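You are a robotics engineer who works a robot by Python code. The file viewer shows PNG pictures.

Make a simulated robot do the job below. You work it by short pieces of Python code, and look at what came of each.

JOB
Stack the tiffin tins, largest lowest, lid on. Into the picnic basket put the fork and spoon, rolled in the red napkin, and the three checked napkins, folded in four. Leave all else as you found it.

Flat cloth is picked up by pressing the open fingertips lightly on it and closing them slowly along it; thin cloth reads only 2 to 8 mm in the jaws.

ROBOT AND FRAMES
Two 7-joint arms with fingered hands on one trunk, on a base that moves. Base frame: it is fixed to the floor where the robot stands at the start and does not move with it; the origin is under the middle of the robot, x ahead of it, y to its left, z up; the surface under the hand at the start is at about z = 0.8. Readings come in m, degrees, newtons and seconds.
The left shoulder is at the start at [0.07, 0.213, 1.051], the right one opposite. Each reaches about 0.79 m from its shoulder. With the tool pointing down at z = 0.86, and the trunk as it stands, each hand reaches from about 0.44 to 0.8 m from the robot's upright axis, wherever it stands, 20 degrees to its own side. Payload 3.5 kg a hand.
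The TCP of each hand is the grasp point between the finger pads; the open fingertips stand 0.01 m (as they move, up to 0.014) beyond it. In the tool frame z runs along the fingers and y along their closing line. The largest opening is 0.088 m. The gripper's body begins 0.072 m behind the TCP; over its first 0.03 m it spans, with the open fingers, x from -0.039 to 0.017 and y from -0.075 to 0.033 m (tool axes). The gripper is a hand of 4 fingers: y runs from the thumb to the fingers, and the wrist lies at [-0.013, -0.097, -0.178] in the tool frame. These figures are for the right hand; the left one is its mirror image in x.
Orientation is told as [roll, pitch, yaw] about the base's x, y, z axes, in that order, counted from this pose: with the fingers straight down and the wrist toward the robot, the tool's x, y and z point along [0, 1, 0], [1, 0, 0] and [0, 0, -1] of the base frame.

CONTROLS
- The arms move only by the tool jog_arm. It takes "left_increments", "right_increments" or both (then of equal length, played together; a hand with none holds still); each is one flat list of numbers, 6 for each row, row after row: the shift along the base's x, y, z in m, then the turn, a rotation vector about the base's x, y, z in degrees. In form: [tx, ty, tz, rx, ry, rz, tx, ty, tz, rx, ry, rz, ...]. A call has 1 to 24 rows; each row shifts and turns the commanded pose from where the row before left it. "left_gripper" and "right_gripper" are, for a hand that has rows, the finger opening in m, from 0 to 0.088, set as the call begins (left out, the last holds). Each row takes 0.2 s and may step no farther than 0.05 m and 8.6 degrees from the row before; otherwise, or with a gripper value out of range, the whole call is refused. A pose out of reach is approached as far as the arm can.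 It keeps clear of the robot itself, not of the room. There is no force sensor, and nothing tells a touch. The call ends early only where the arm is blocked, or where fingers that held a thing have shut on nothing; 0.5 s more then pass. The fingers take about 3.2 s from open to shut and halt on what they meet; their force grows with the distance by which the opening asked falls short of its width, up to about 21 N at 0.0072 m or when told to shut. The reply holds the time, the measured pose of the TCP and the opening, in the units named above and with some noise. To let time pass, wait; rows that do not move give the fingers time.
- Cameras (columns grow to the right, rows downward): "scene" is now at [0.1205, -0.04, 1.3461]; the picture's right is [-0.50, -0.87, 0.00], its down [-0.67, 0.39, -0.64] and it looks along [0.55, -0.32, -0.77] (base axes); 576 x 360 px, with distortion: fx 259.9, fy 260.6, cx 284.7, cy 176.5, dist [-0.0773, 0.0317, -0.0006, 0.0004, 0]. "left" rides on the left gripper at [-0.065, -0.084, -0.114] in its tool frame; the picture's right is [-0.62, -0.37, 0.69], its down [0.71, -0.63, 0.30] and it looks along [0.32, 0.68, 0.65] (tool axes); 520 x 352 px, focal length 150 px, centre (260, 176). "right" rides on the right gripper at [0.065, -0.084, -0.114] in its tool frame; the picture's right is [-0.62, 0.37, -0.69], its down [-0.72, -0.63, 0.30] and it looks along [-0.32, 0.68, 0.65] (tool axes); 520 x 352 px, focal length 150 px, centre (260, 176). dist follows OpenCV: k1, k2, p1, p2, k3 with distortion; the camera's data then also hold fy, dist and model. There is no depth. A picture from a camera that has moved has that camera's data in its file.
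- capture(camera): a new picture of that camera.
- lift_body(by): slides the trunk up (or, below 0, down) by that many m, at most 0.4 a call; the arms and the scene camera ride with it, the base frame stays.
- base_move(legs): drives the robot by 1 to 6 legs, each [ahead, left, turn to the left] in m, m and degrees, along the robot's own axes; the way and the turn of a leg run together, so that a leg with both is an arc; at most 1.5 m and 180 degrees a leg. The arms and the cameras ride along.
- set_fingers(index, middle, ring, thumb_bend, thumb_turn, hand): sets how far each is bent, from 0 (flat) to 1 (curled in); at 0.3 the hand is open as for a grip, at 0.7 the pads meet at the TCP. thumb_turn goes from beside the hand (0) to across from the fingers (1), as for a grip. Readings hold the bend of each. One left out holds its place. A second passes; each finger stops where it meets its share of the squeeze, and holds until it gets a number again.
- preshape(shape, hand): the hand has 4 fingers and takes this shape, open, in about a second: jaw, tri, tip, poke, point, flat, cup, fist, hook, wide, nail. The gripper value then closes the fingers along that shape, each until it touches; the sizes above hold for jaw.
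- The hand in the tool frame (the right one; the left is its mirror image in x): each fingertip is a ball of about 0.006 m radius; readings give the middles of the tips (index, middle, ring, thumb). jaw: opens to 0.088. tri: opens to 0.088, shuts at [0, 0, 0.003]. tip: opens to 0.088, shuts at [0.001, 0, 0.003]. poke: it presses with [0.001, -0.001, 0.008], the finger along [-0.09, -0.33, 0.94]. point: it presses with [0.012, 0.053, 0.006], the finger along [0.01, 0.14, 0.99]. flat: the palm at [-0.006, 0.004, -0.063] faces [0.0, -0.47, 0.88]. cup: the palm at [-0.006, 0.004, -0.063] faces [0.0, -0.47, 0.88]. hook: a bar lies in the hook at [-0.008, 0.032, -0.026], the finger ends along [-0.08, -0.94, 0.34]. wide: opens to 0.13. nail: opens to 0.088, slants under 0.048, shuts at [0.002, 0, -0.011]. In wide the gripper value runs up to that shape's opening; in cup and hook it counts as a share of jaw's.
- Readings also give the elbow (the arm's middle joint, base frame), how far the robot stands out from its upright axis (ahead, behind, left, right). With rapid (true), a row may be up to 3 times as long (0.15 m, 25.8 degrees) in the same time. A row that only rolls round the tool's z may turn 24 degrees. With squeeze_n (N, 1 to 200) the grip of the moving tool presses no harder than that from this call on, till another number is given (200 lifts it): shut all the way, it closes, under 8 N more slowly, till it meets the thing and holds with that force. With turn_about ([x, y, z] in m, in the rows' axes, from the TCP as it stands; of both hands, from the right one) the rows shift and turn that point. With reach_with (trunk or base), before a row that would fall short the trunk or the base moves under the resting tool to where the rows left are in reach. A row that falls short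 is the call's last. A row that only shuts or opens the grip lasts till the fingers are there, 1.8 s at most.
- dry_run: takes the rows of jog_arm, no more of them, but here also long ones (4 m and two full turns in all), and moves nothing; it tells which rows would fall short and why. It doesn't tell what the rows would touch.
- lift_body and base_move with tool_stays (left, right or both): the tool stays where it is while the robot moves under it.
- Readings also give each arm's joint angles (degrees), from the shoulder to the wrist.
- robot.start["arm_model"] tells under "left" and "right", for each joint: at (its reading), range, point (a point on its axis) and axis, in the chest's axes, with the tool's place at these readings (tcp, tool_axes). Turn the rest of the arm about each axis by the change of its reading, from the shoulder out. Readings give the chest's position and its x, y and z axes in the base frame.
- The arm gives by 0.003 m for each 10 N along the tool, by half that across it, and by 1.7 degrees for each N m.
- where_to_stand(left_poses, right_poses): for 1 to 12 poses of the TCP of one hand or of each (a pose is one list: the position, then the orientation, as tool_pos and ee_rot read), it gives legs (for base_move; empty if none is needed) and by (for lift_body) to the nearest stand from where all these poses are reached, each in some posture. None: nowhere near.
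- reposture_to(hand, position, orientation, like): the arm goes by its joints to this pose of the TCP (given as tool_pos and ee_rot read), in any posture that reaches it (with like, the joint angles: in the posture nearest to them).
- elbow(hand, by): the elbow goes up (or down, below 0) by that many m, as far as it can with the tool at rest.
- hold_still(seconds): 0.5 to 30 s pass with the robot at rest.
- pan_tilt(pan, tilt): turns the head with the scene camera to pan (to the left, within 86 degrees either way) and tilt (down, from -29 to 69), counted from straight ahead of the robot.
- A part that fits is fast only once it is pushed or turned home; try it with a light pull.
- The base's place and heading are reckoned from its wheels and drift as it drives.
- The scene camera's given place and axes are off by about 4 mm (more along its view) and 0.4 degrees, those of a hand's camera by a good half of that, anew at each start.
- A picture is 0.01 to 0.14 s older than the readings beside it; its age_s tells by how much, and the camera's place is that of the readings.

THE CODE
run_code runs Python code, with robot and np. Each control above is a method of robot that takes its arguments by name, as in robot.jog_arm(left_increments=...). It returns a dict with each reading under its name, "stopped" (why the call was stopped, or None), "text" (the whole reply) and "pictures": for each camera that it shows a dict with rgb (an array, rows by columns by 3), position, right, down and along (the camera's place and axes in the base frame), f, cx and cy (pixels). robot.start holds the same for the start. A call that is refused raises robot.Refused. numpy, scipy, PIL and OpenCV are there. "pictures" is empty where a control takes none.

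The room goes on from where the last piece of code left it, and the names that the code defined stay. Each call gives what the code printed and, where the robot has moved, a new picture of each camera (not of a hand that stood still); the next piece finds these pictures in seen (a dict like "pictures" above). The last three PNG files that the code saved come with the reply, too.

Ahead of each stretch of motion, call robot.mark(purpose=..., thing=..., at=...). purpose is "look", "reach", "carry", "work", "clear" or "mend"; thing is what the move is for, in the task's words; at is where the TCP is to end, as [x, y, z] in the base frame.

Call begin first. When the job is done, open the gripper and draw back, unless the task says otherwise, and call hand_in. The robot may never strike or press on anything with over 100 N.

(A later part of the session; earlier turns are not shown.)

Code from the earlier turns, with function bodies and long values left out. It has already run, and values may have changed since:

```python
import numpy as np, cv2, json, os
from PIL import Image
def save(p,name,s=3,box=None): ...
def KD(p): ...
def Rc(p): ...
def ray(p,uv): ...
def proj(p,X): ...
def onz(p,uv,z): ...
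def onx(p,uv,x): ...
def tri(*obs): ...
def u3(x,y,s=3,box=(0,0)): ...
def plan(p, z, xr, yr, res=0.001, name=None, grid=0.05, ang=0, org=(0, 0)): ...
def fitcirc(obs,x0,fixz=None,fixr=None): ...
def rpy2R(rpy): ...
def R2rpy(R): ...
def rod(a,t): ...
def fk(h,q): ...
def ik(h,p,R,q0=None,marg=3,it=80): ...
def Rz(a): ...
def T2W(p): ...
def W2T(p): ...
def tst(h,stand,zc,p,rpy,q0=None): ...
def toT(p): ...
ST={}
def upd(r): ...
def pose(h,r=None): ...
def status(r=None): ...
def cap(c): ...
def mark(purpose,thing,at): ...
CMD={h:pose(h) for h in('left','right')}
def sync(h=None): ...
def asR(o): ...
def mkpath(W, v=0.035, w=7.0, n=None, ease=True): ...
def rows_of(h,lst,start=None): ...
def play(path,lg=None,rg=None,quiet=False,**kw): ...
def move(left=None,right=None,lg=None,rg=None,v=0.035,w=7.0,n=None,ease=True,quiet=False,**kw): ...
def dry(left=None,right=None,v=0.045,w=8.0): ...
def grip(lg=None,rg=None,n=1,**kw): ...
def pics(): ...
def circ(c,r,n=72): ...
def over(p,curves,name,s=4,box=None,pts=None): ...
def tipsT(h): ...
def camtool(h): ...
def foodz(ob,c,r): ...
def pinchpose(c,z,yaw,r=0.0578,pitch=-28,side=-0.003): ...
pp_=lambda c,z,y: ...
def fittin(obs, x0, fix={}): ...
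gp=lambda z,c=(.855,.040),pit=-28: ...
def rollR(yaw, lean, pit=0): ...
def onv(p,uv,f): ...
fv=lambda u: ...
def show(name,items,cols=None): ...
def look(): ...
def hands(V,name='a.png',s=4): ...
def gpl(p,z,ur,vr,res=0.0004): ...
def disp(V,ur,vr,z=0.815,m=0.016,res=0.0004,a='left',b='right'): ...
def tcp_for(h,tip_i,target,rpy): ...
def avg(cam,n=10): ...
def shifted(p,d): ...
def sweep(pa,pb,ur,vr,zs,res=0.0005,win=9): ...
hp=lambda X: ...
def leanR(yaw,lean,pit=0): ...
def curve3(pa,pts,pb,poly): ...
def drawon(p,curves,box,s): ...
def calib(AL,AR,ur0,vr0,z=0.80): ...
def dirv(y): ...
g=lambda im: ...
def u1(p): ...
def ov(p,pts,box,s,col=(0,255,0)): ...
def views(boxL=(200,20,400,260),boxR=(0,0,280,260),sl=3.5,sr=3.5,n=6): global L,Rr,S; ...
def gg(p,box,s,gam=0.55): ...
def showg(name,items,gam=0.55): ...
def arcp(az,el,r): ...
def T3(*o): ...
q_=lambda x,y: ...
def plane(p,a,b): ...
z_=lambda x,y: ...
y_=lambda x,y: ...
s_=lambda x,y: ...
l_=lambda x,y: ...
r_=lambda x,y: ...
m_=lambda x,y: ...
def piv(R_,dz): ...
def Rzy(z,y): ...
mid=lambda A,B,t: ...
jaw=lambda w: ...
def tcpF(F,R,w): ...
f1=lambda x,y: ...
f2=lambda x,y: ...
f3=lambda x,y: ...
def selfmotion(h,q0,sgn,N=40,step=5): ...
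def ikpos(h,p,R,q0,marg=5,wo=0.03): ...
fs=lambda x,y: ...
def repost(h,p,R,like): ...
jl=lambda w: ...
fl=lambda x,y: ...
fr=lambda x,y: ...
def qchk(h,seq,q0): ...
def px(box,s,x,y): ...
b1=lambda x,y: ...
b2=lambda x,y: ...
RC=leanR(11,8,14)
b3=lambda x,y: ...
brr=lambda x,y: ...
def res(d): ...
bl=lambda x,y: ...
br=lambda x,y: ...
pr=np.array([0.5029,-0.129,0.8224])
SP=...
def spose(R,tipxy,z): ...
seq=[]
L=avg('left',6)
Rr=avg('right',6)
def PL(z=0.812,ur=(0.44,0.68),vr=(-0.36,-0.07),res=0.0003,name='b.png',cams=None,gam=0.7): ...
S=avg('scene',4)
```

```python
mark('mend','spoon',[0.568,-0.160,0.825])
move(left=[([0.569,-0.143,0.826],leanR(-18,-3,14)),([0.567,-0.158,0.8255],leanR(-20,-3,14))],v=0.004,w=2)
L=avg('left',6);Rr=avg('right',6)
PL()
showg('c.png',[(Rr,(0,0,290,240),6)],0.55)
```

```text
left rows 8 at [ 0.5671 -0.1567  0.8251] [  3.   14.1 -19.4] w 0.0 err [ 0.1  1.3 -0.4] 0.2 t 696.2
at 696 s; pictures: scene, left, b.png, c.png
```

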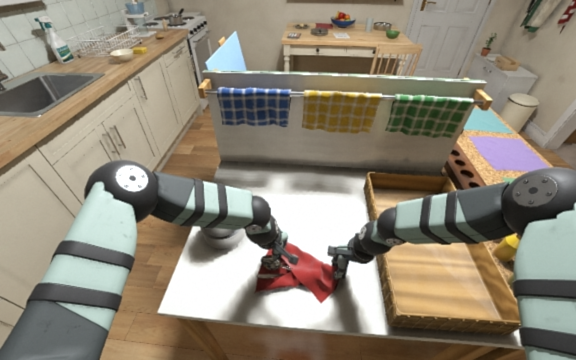

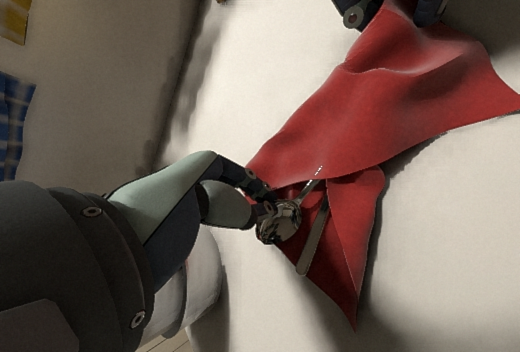

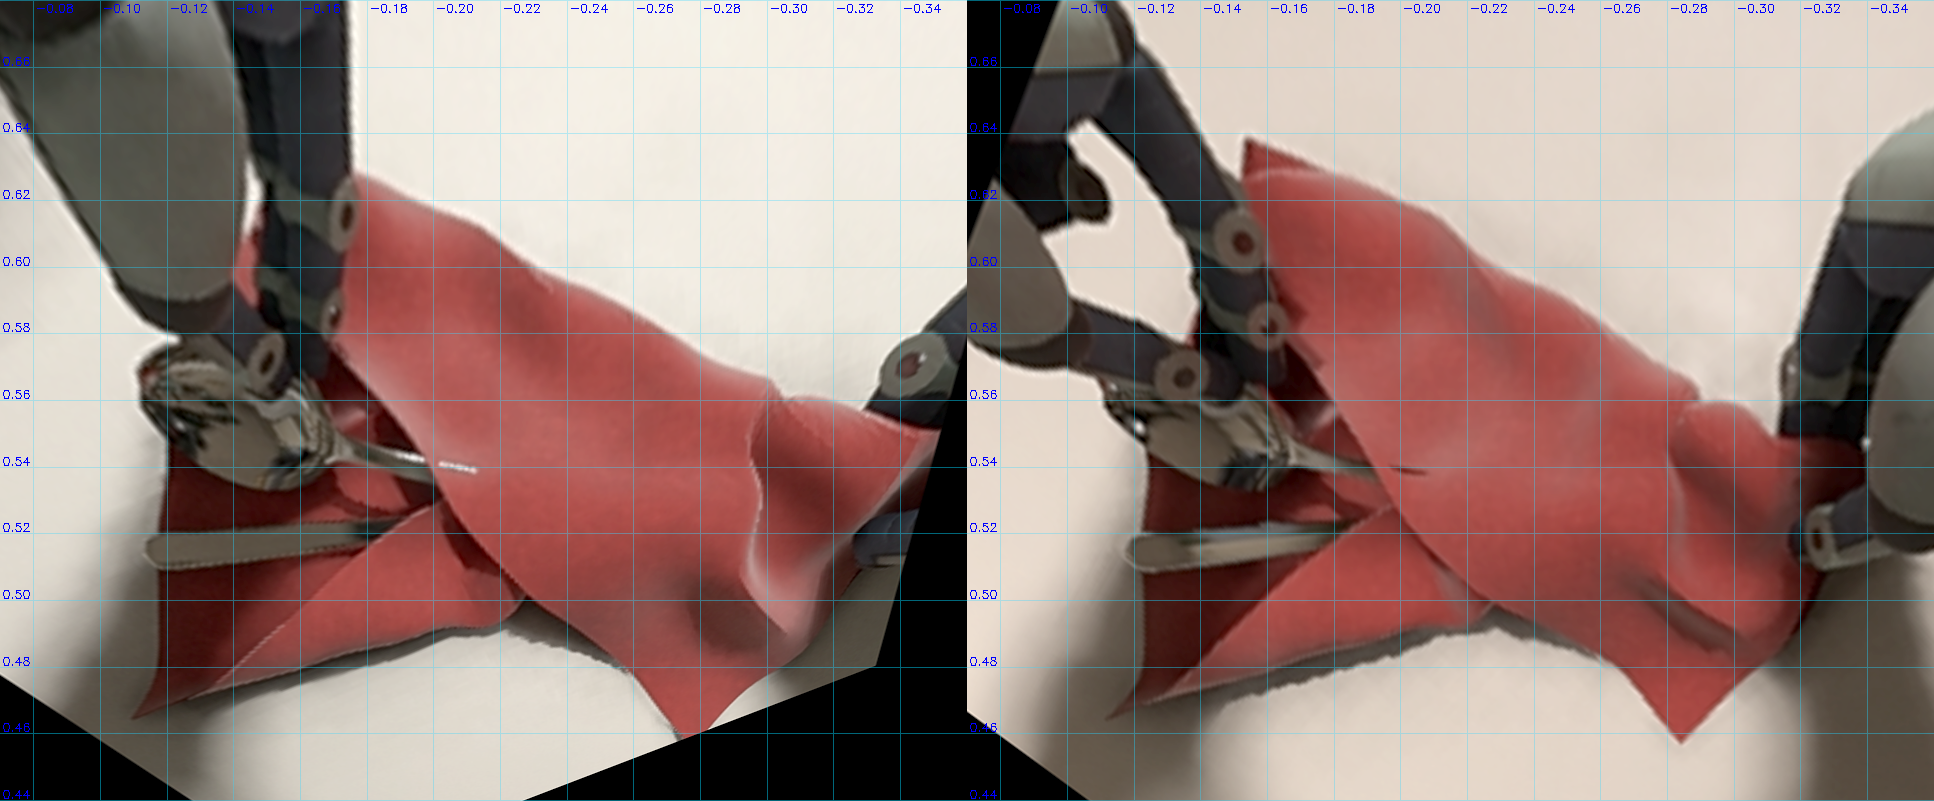

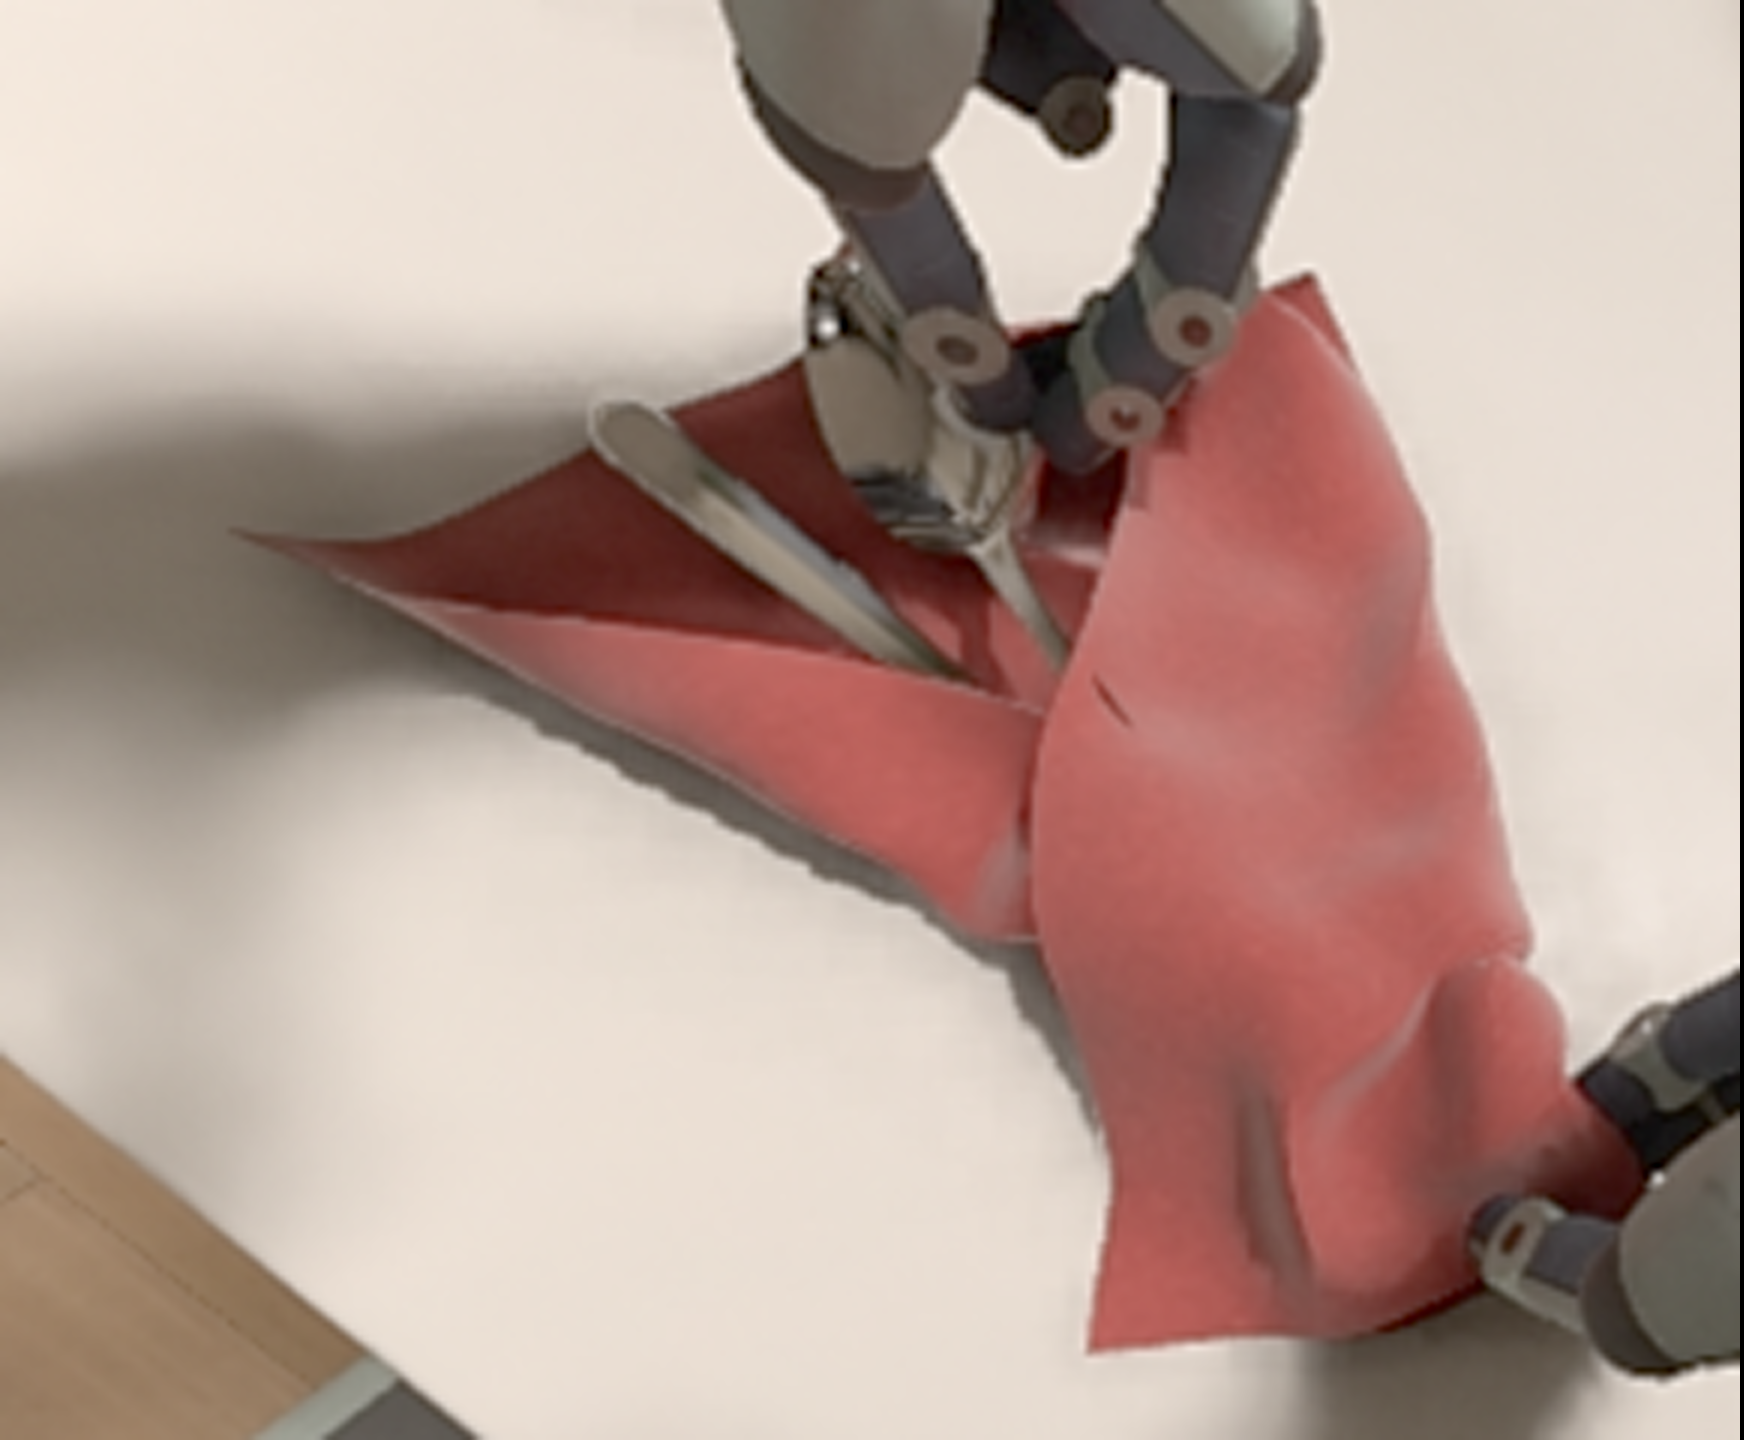

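```python
mark('mend','spoon',[0.561,-0.177,0.8245])
pR,RR=CMD['right']
move(left=[([0.561,-0.178,0.8245],leanR(-19,-3,14))],right=[(pR+[0,-0.009,0.002],RR)],v=0.004)
L=avg('left',6);Rr=avg('right',6)
PL()
showg('c.png',[(Rr,(0,0,290,240),6)],0.55)
```

```text
left rows 7 at [ 0.5605 -0.1771  0.8241] [  3.   14.2 -18.5] w 0.0 err [-0.5  0.9 -0.4] 0.3 t 698.0
right rows 7 at [ 0.5262 -0.3299  0.8321] [15.3 25.1  7. ] w 0.0077 err [ 0.2 -0.4  0.1] 0.4 t 698.0
at 698 s; pictures: scene, right, left, b.png, c.png
```

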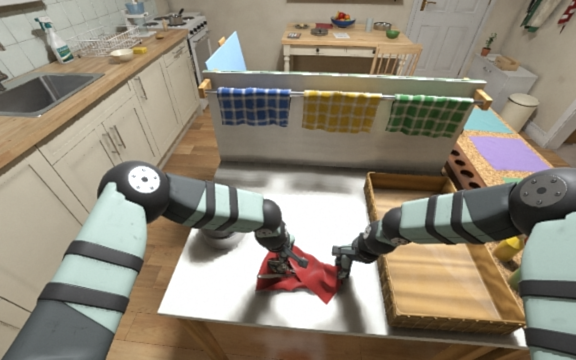

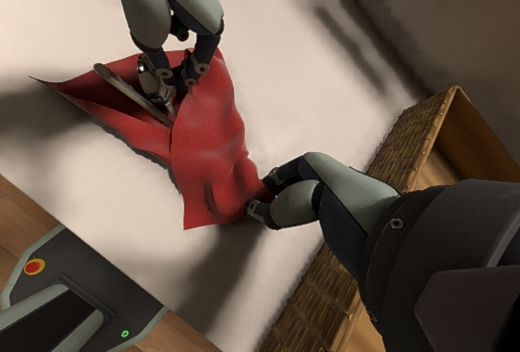

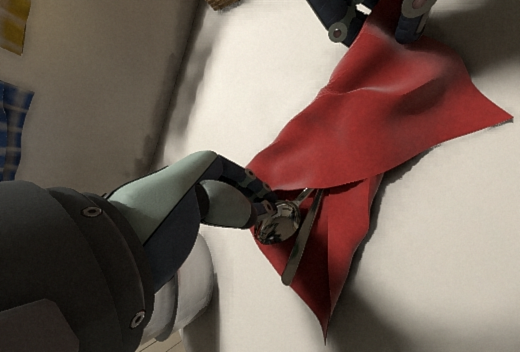

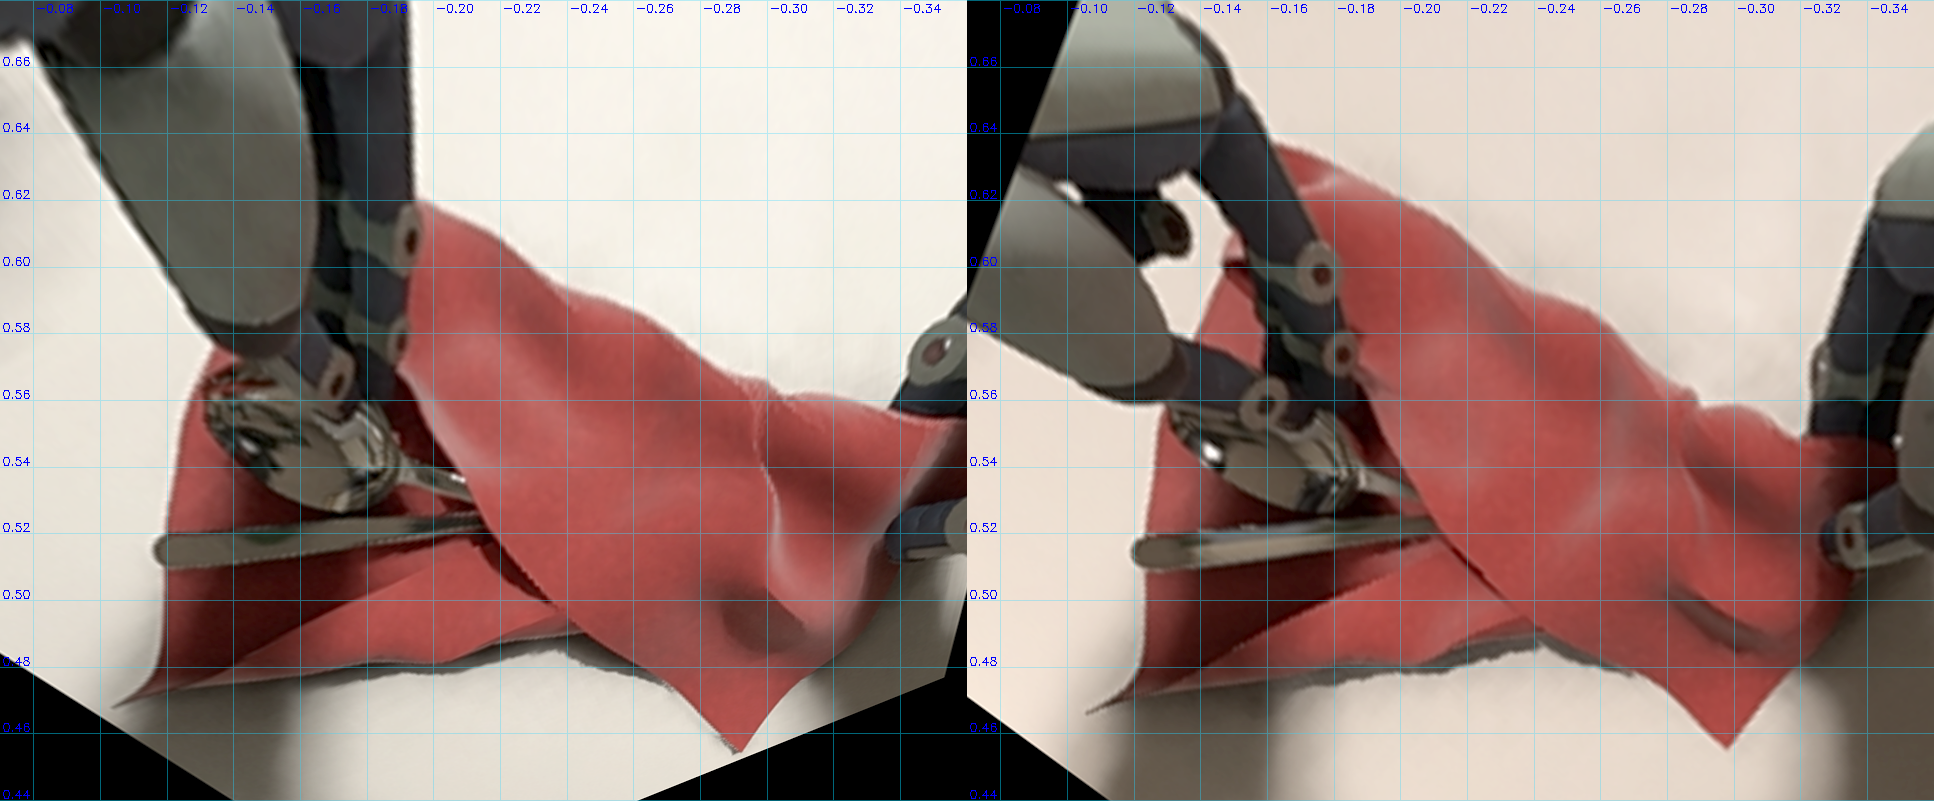

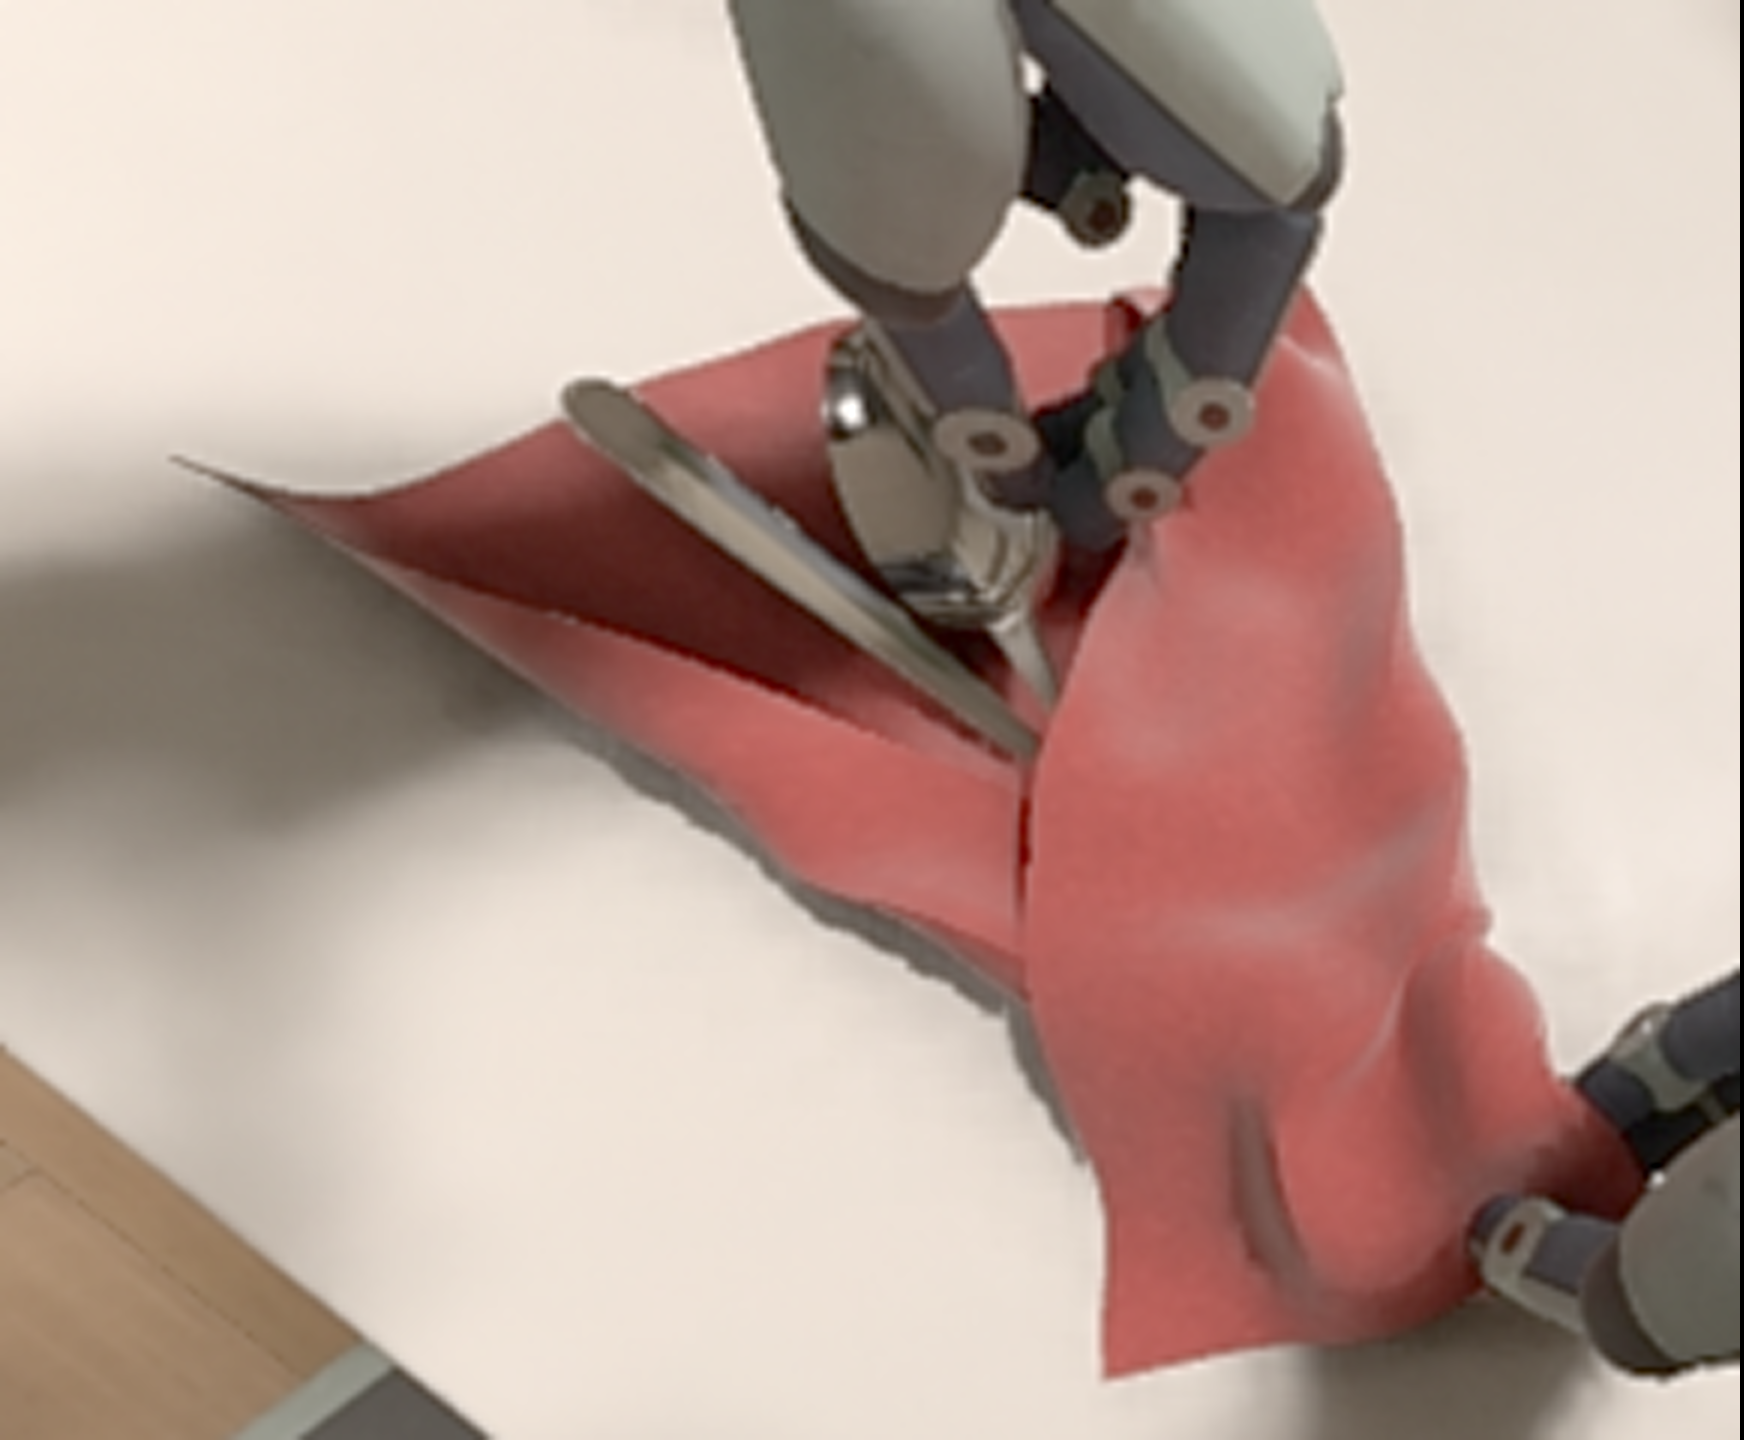

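```python
mark('mend','spoon',[0.560,-0.189,0.820])
move(left=[([0.561,-0.189,0.824],leanR(-15,-2,14)),([0.561,-0.1895,0.8205],leanR(-15,0,14))],v=0.004,w=2)
L=avg('left',6);Rr=avg('right',6)
PL()
showg('c.png',[(Rr,(0,0,290,240),6)],0.55)
showg('a.png',[(L,(220,0,520,350),4)],0.55)
```

```text
left rows 5 at [ 0.561  -0.1887  0.8201] [ -0.   13.9 -15.1] w 0.0 err [-0.   0.8 -0.4] 0.1 t 699.6
at 700 s; pictures: scene, left, b.png, c.png, a.png
```

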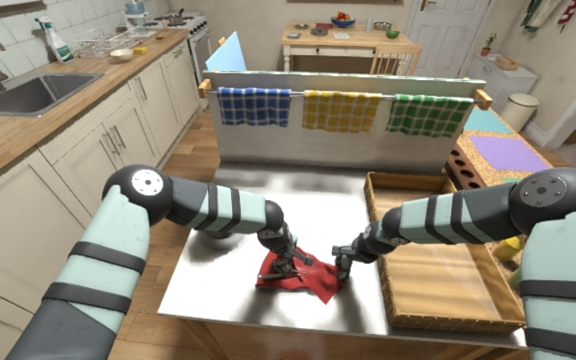

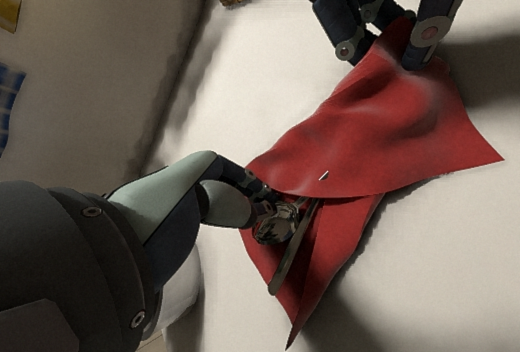

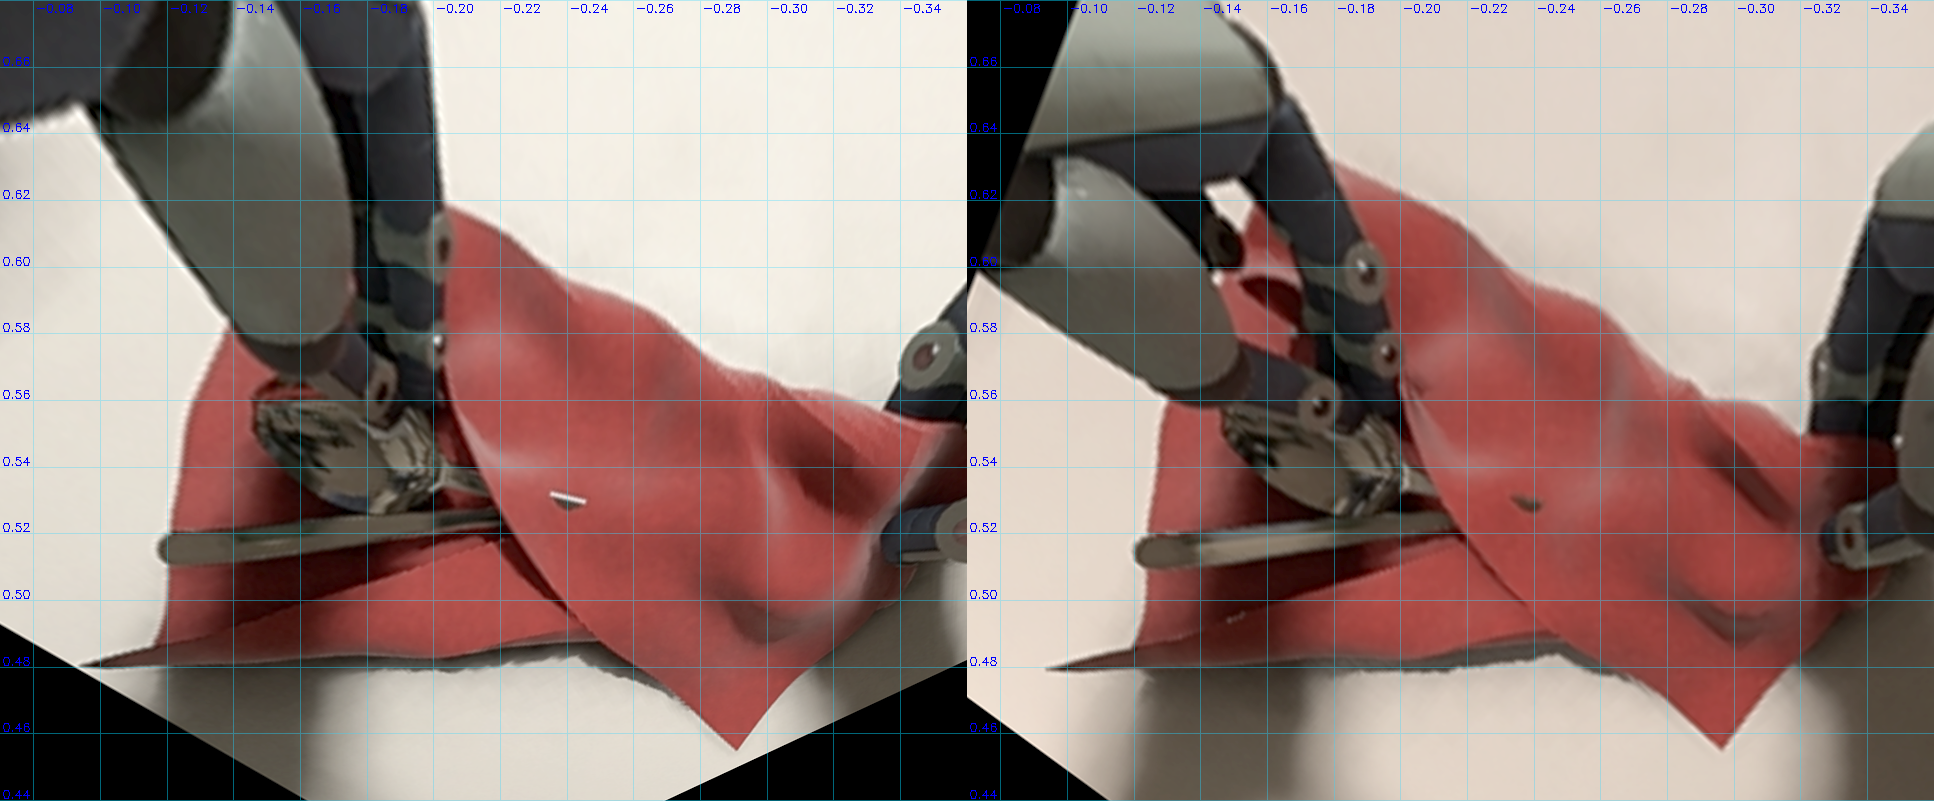

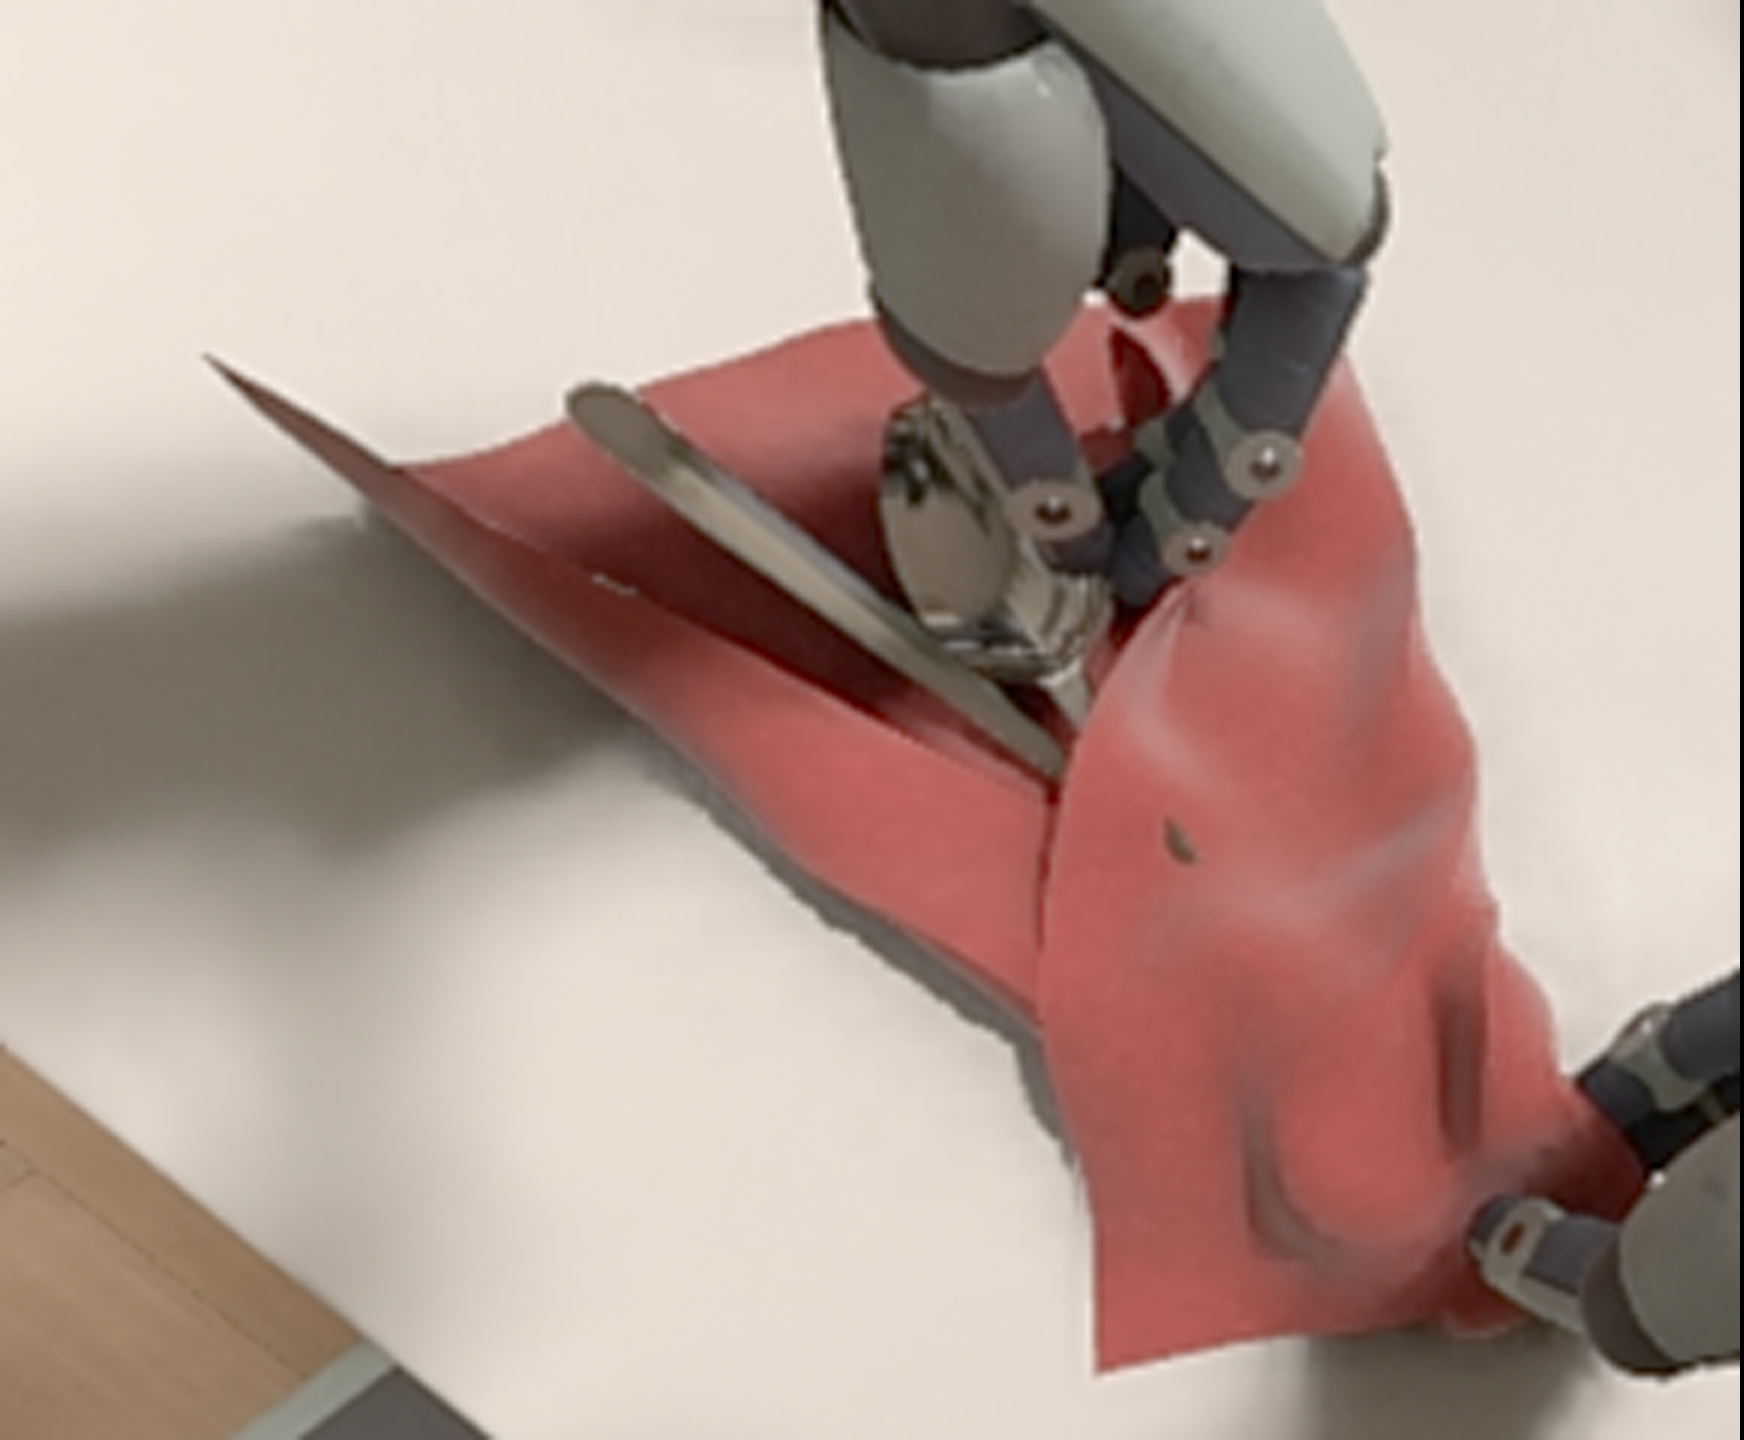

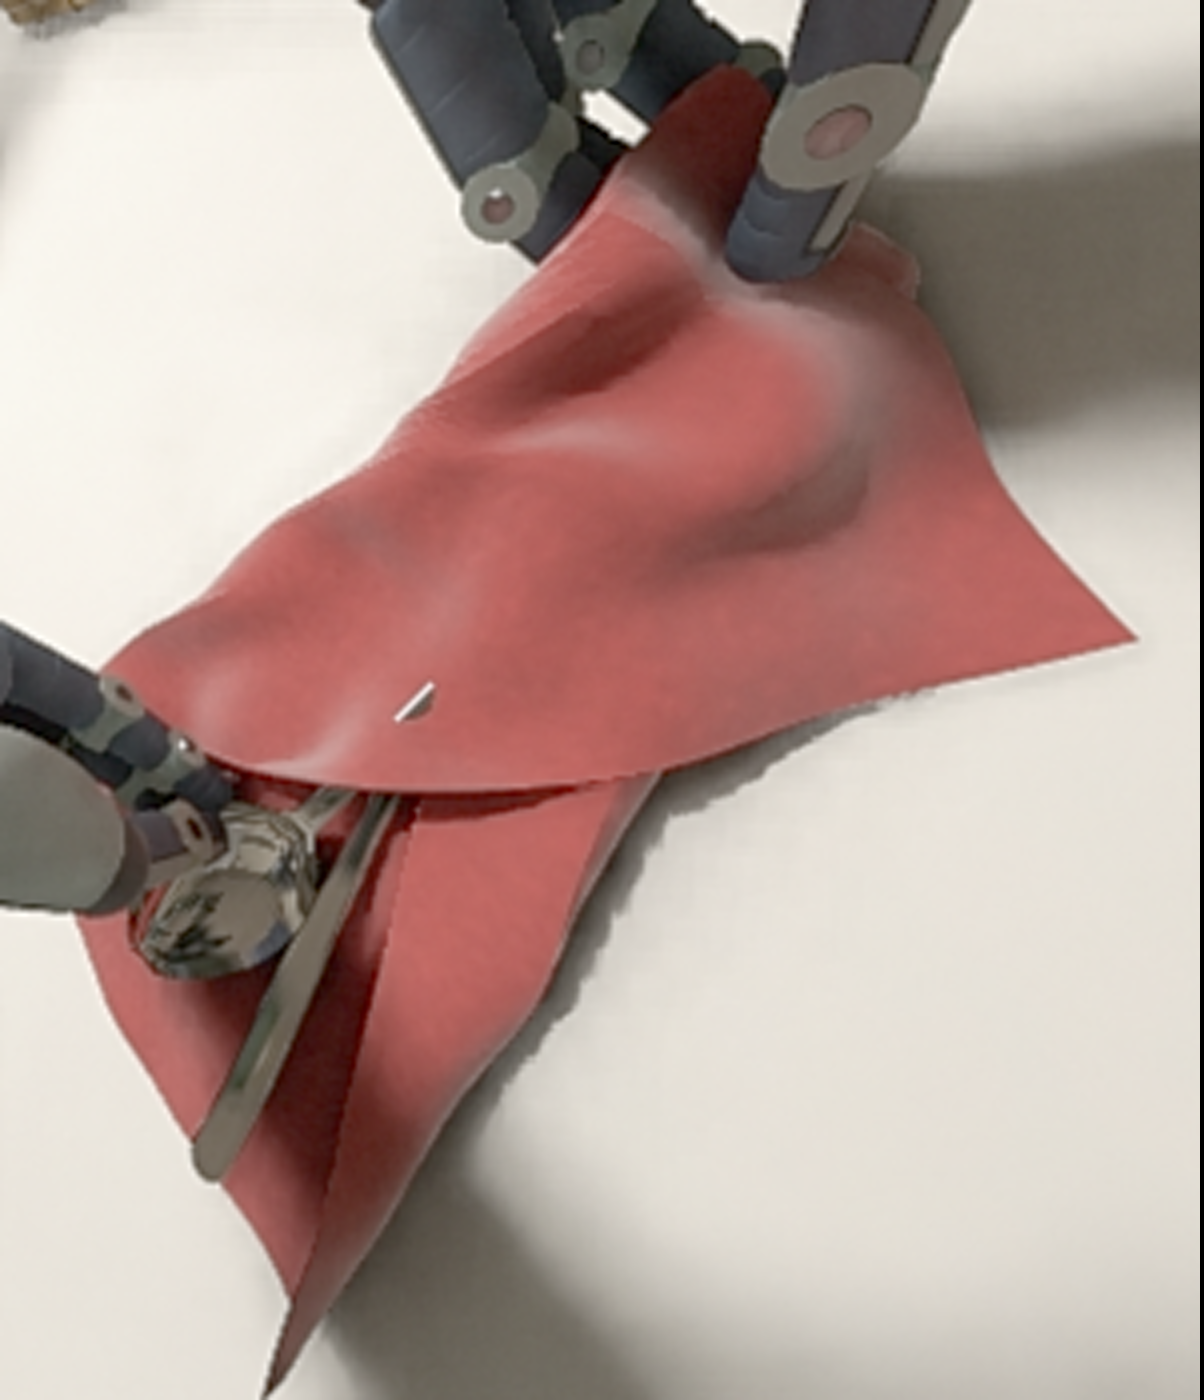

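```python
mark('mend','red napkin',[0.50,-0.11,0.87])
move(left=[([0.561,-0.1895,0.8185],leanR(-15,0,14))],n=1,ease=False)
grip(lg=0.012)
move(left=[([0.560,-0.185,0.84],leanR(-15,1,14)),([0.54,-0.15,0.872],leanR(-12,8,12)),([0.505,-0.11,0.875],leanR(-8,16,10))],v=0.02,lg=0.04)
L=avg('left',6);Rr=avg('right',6);S=avg('scene',4)
PL()
showg('c.png',[(Rr,(0,0,290,240),6)],0.55)
showg('a.png',[(L,(220,40,460,290),5)],0.55)
```

```text
left rows 1 at [ 0.5609 -0.189   0.8186] [ -0.   13.9 -15.1] w 0.0 err [-0.1  0.5  0.1] 0.1 t 700.4
left rows 1 at [ 0.5609 -0.1888  0.8184] [ -0.   13.9 -15.1] w 0.0136 err [-0.1  0.7 -0.1] 0.1 t 701.5
left rows 8 at [ 0.5052 -0.1093  0.8744] [-16.4   9.5 -10.8] w 0.0403 err [ 0.2  0.7 -0.6] 0.2 t 703.6
at 704 s; pictures: scene, left, b.png, c.png, a.png
```

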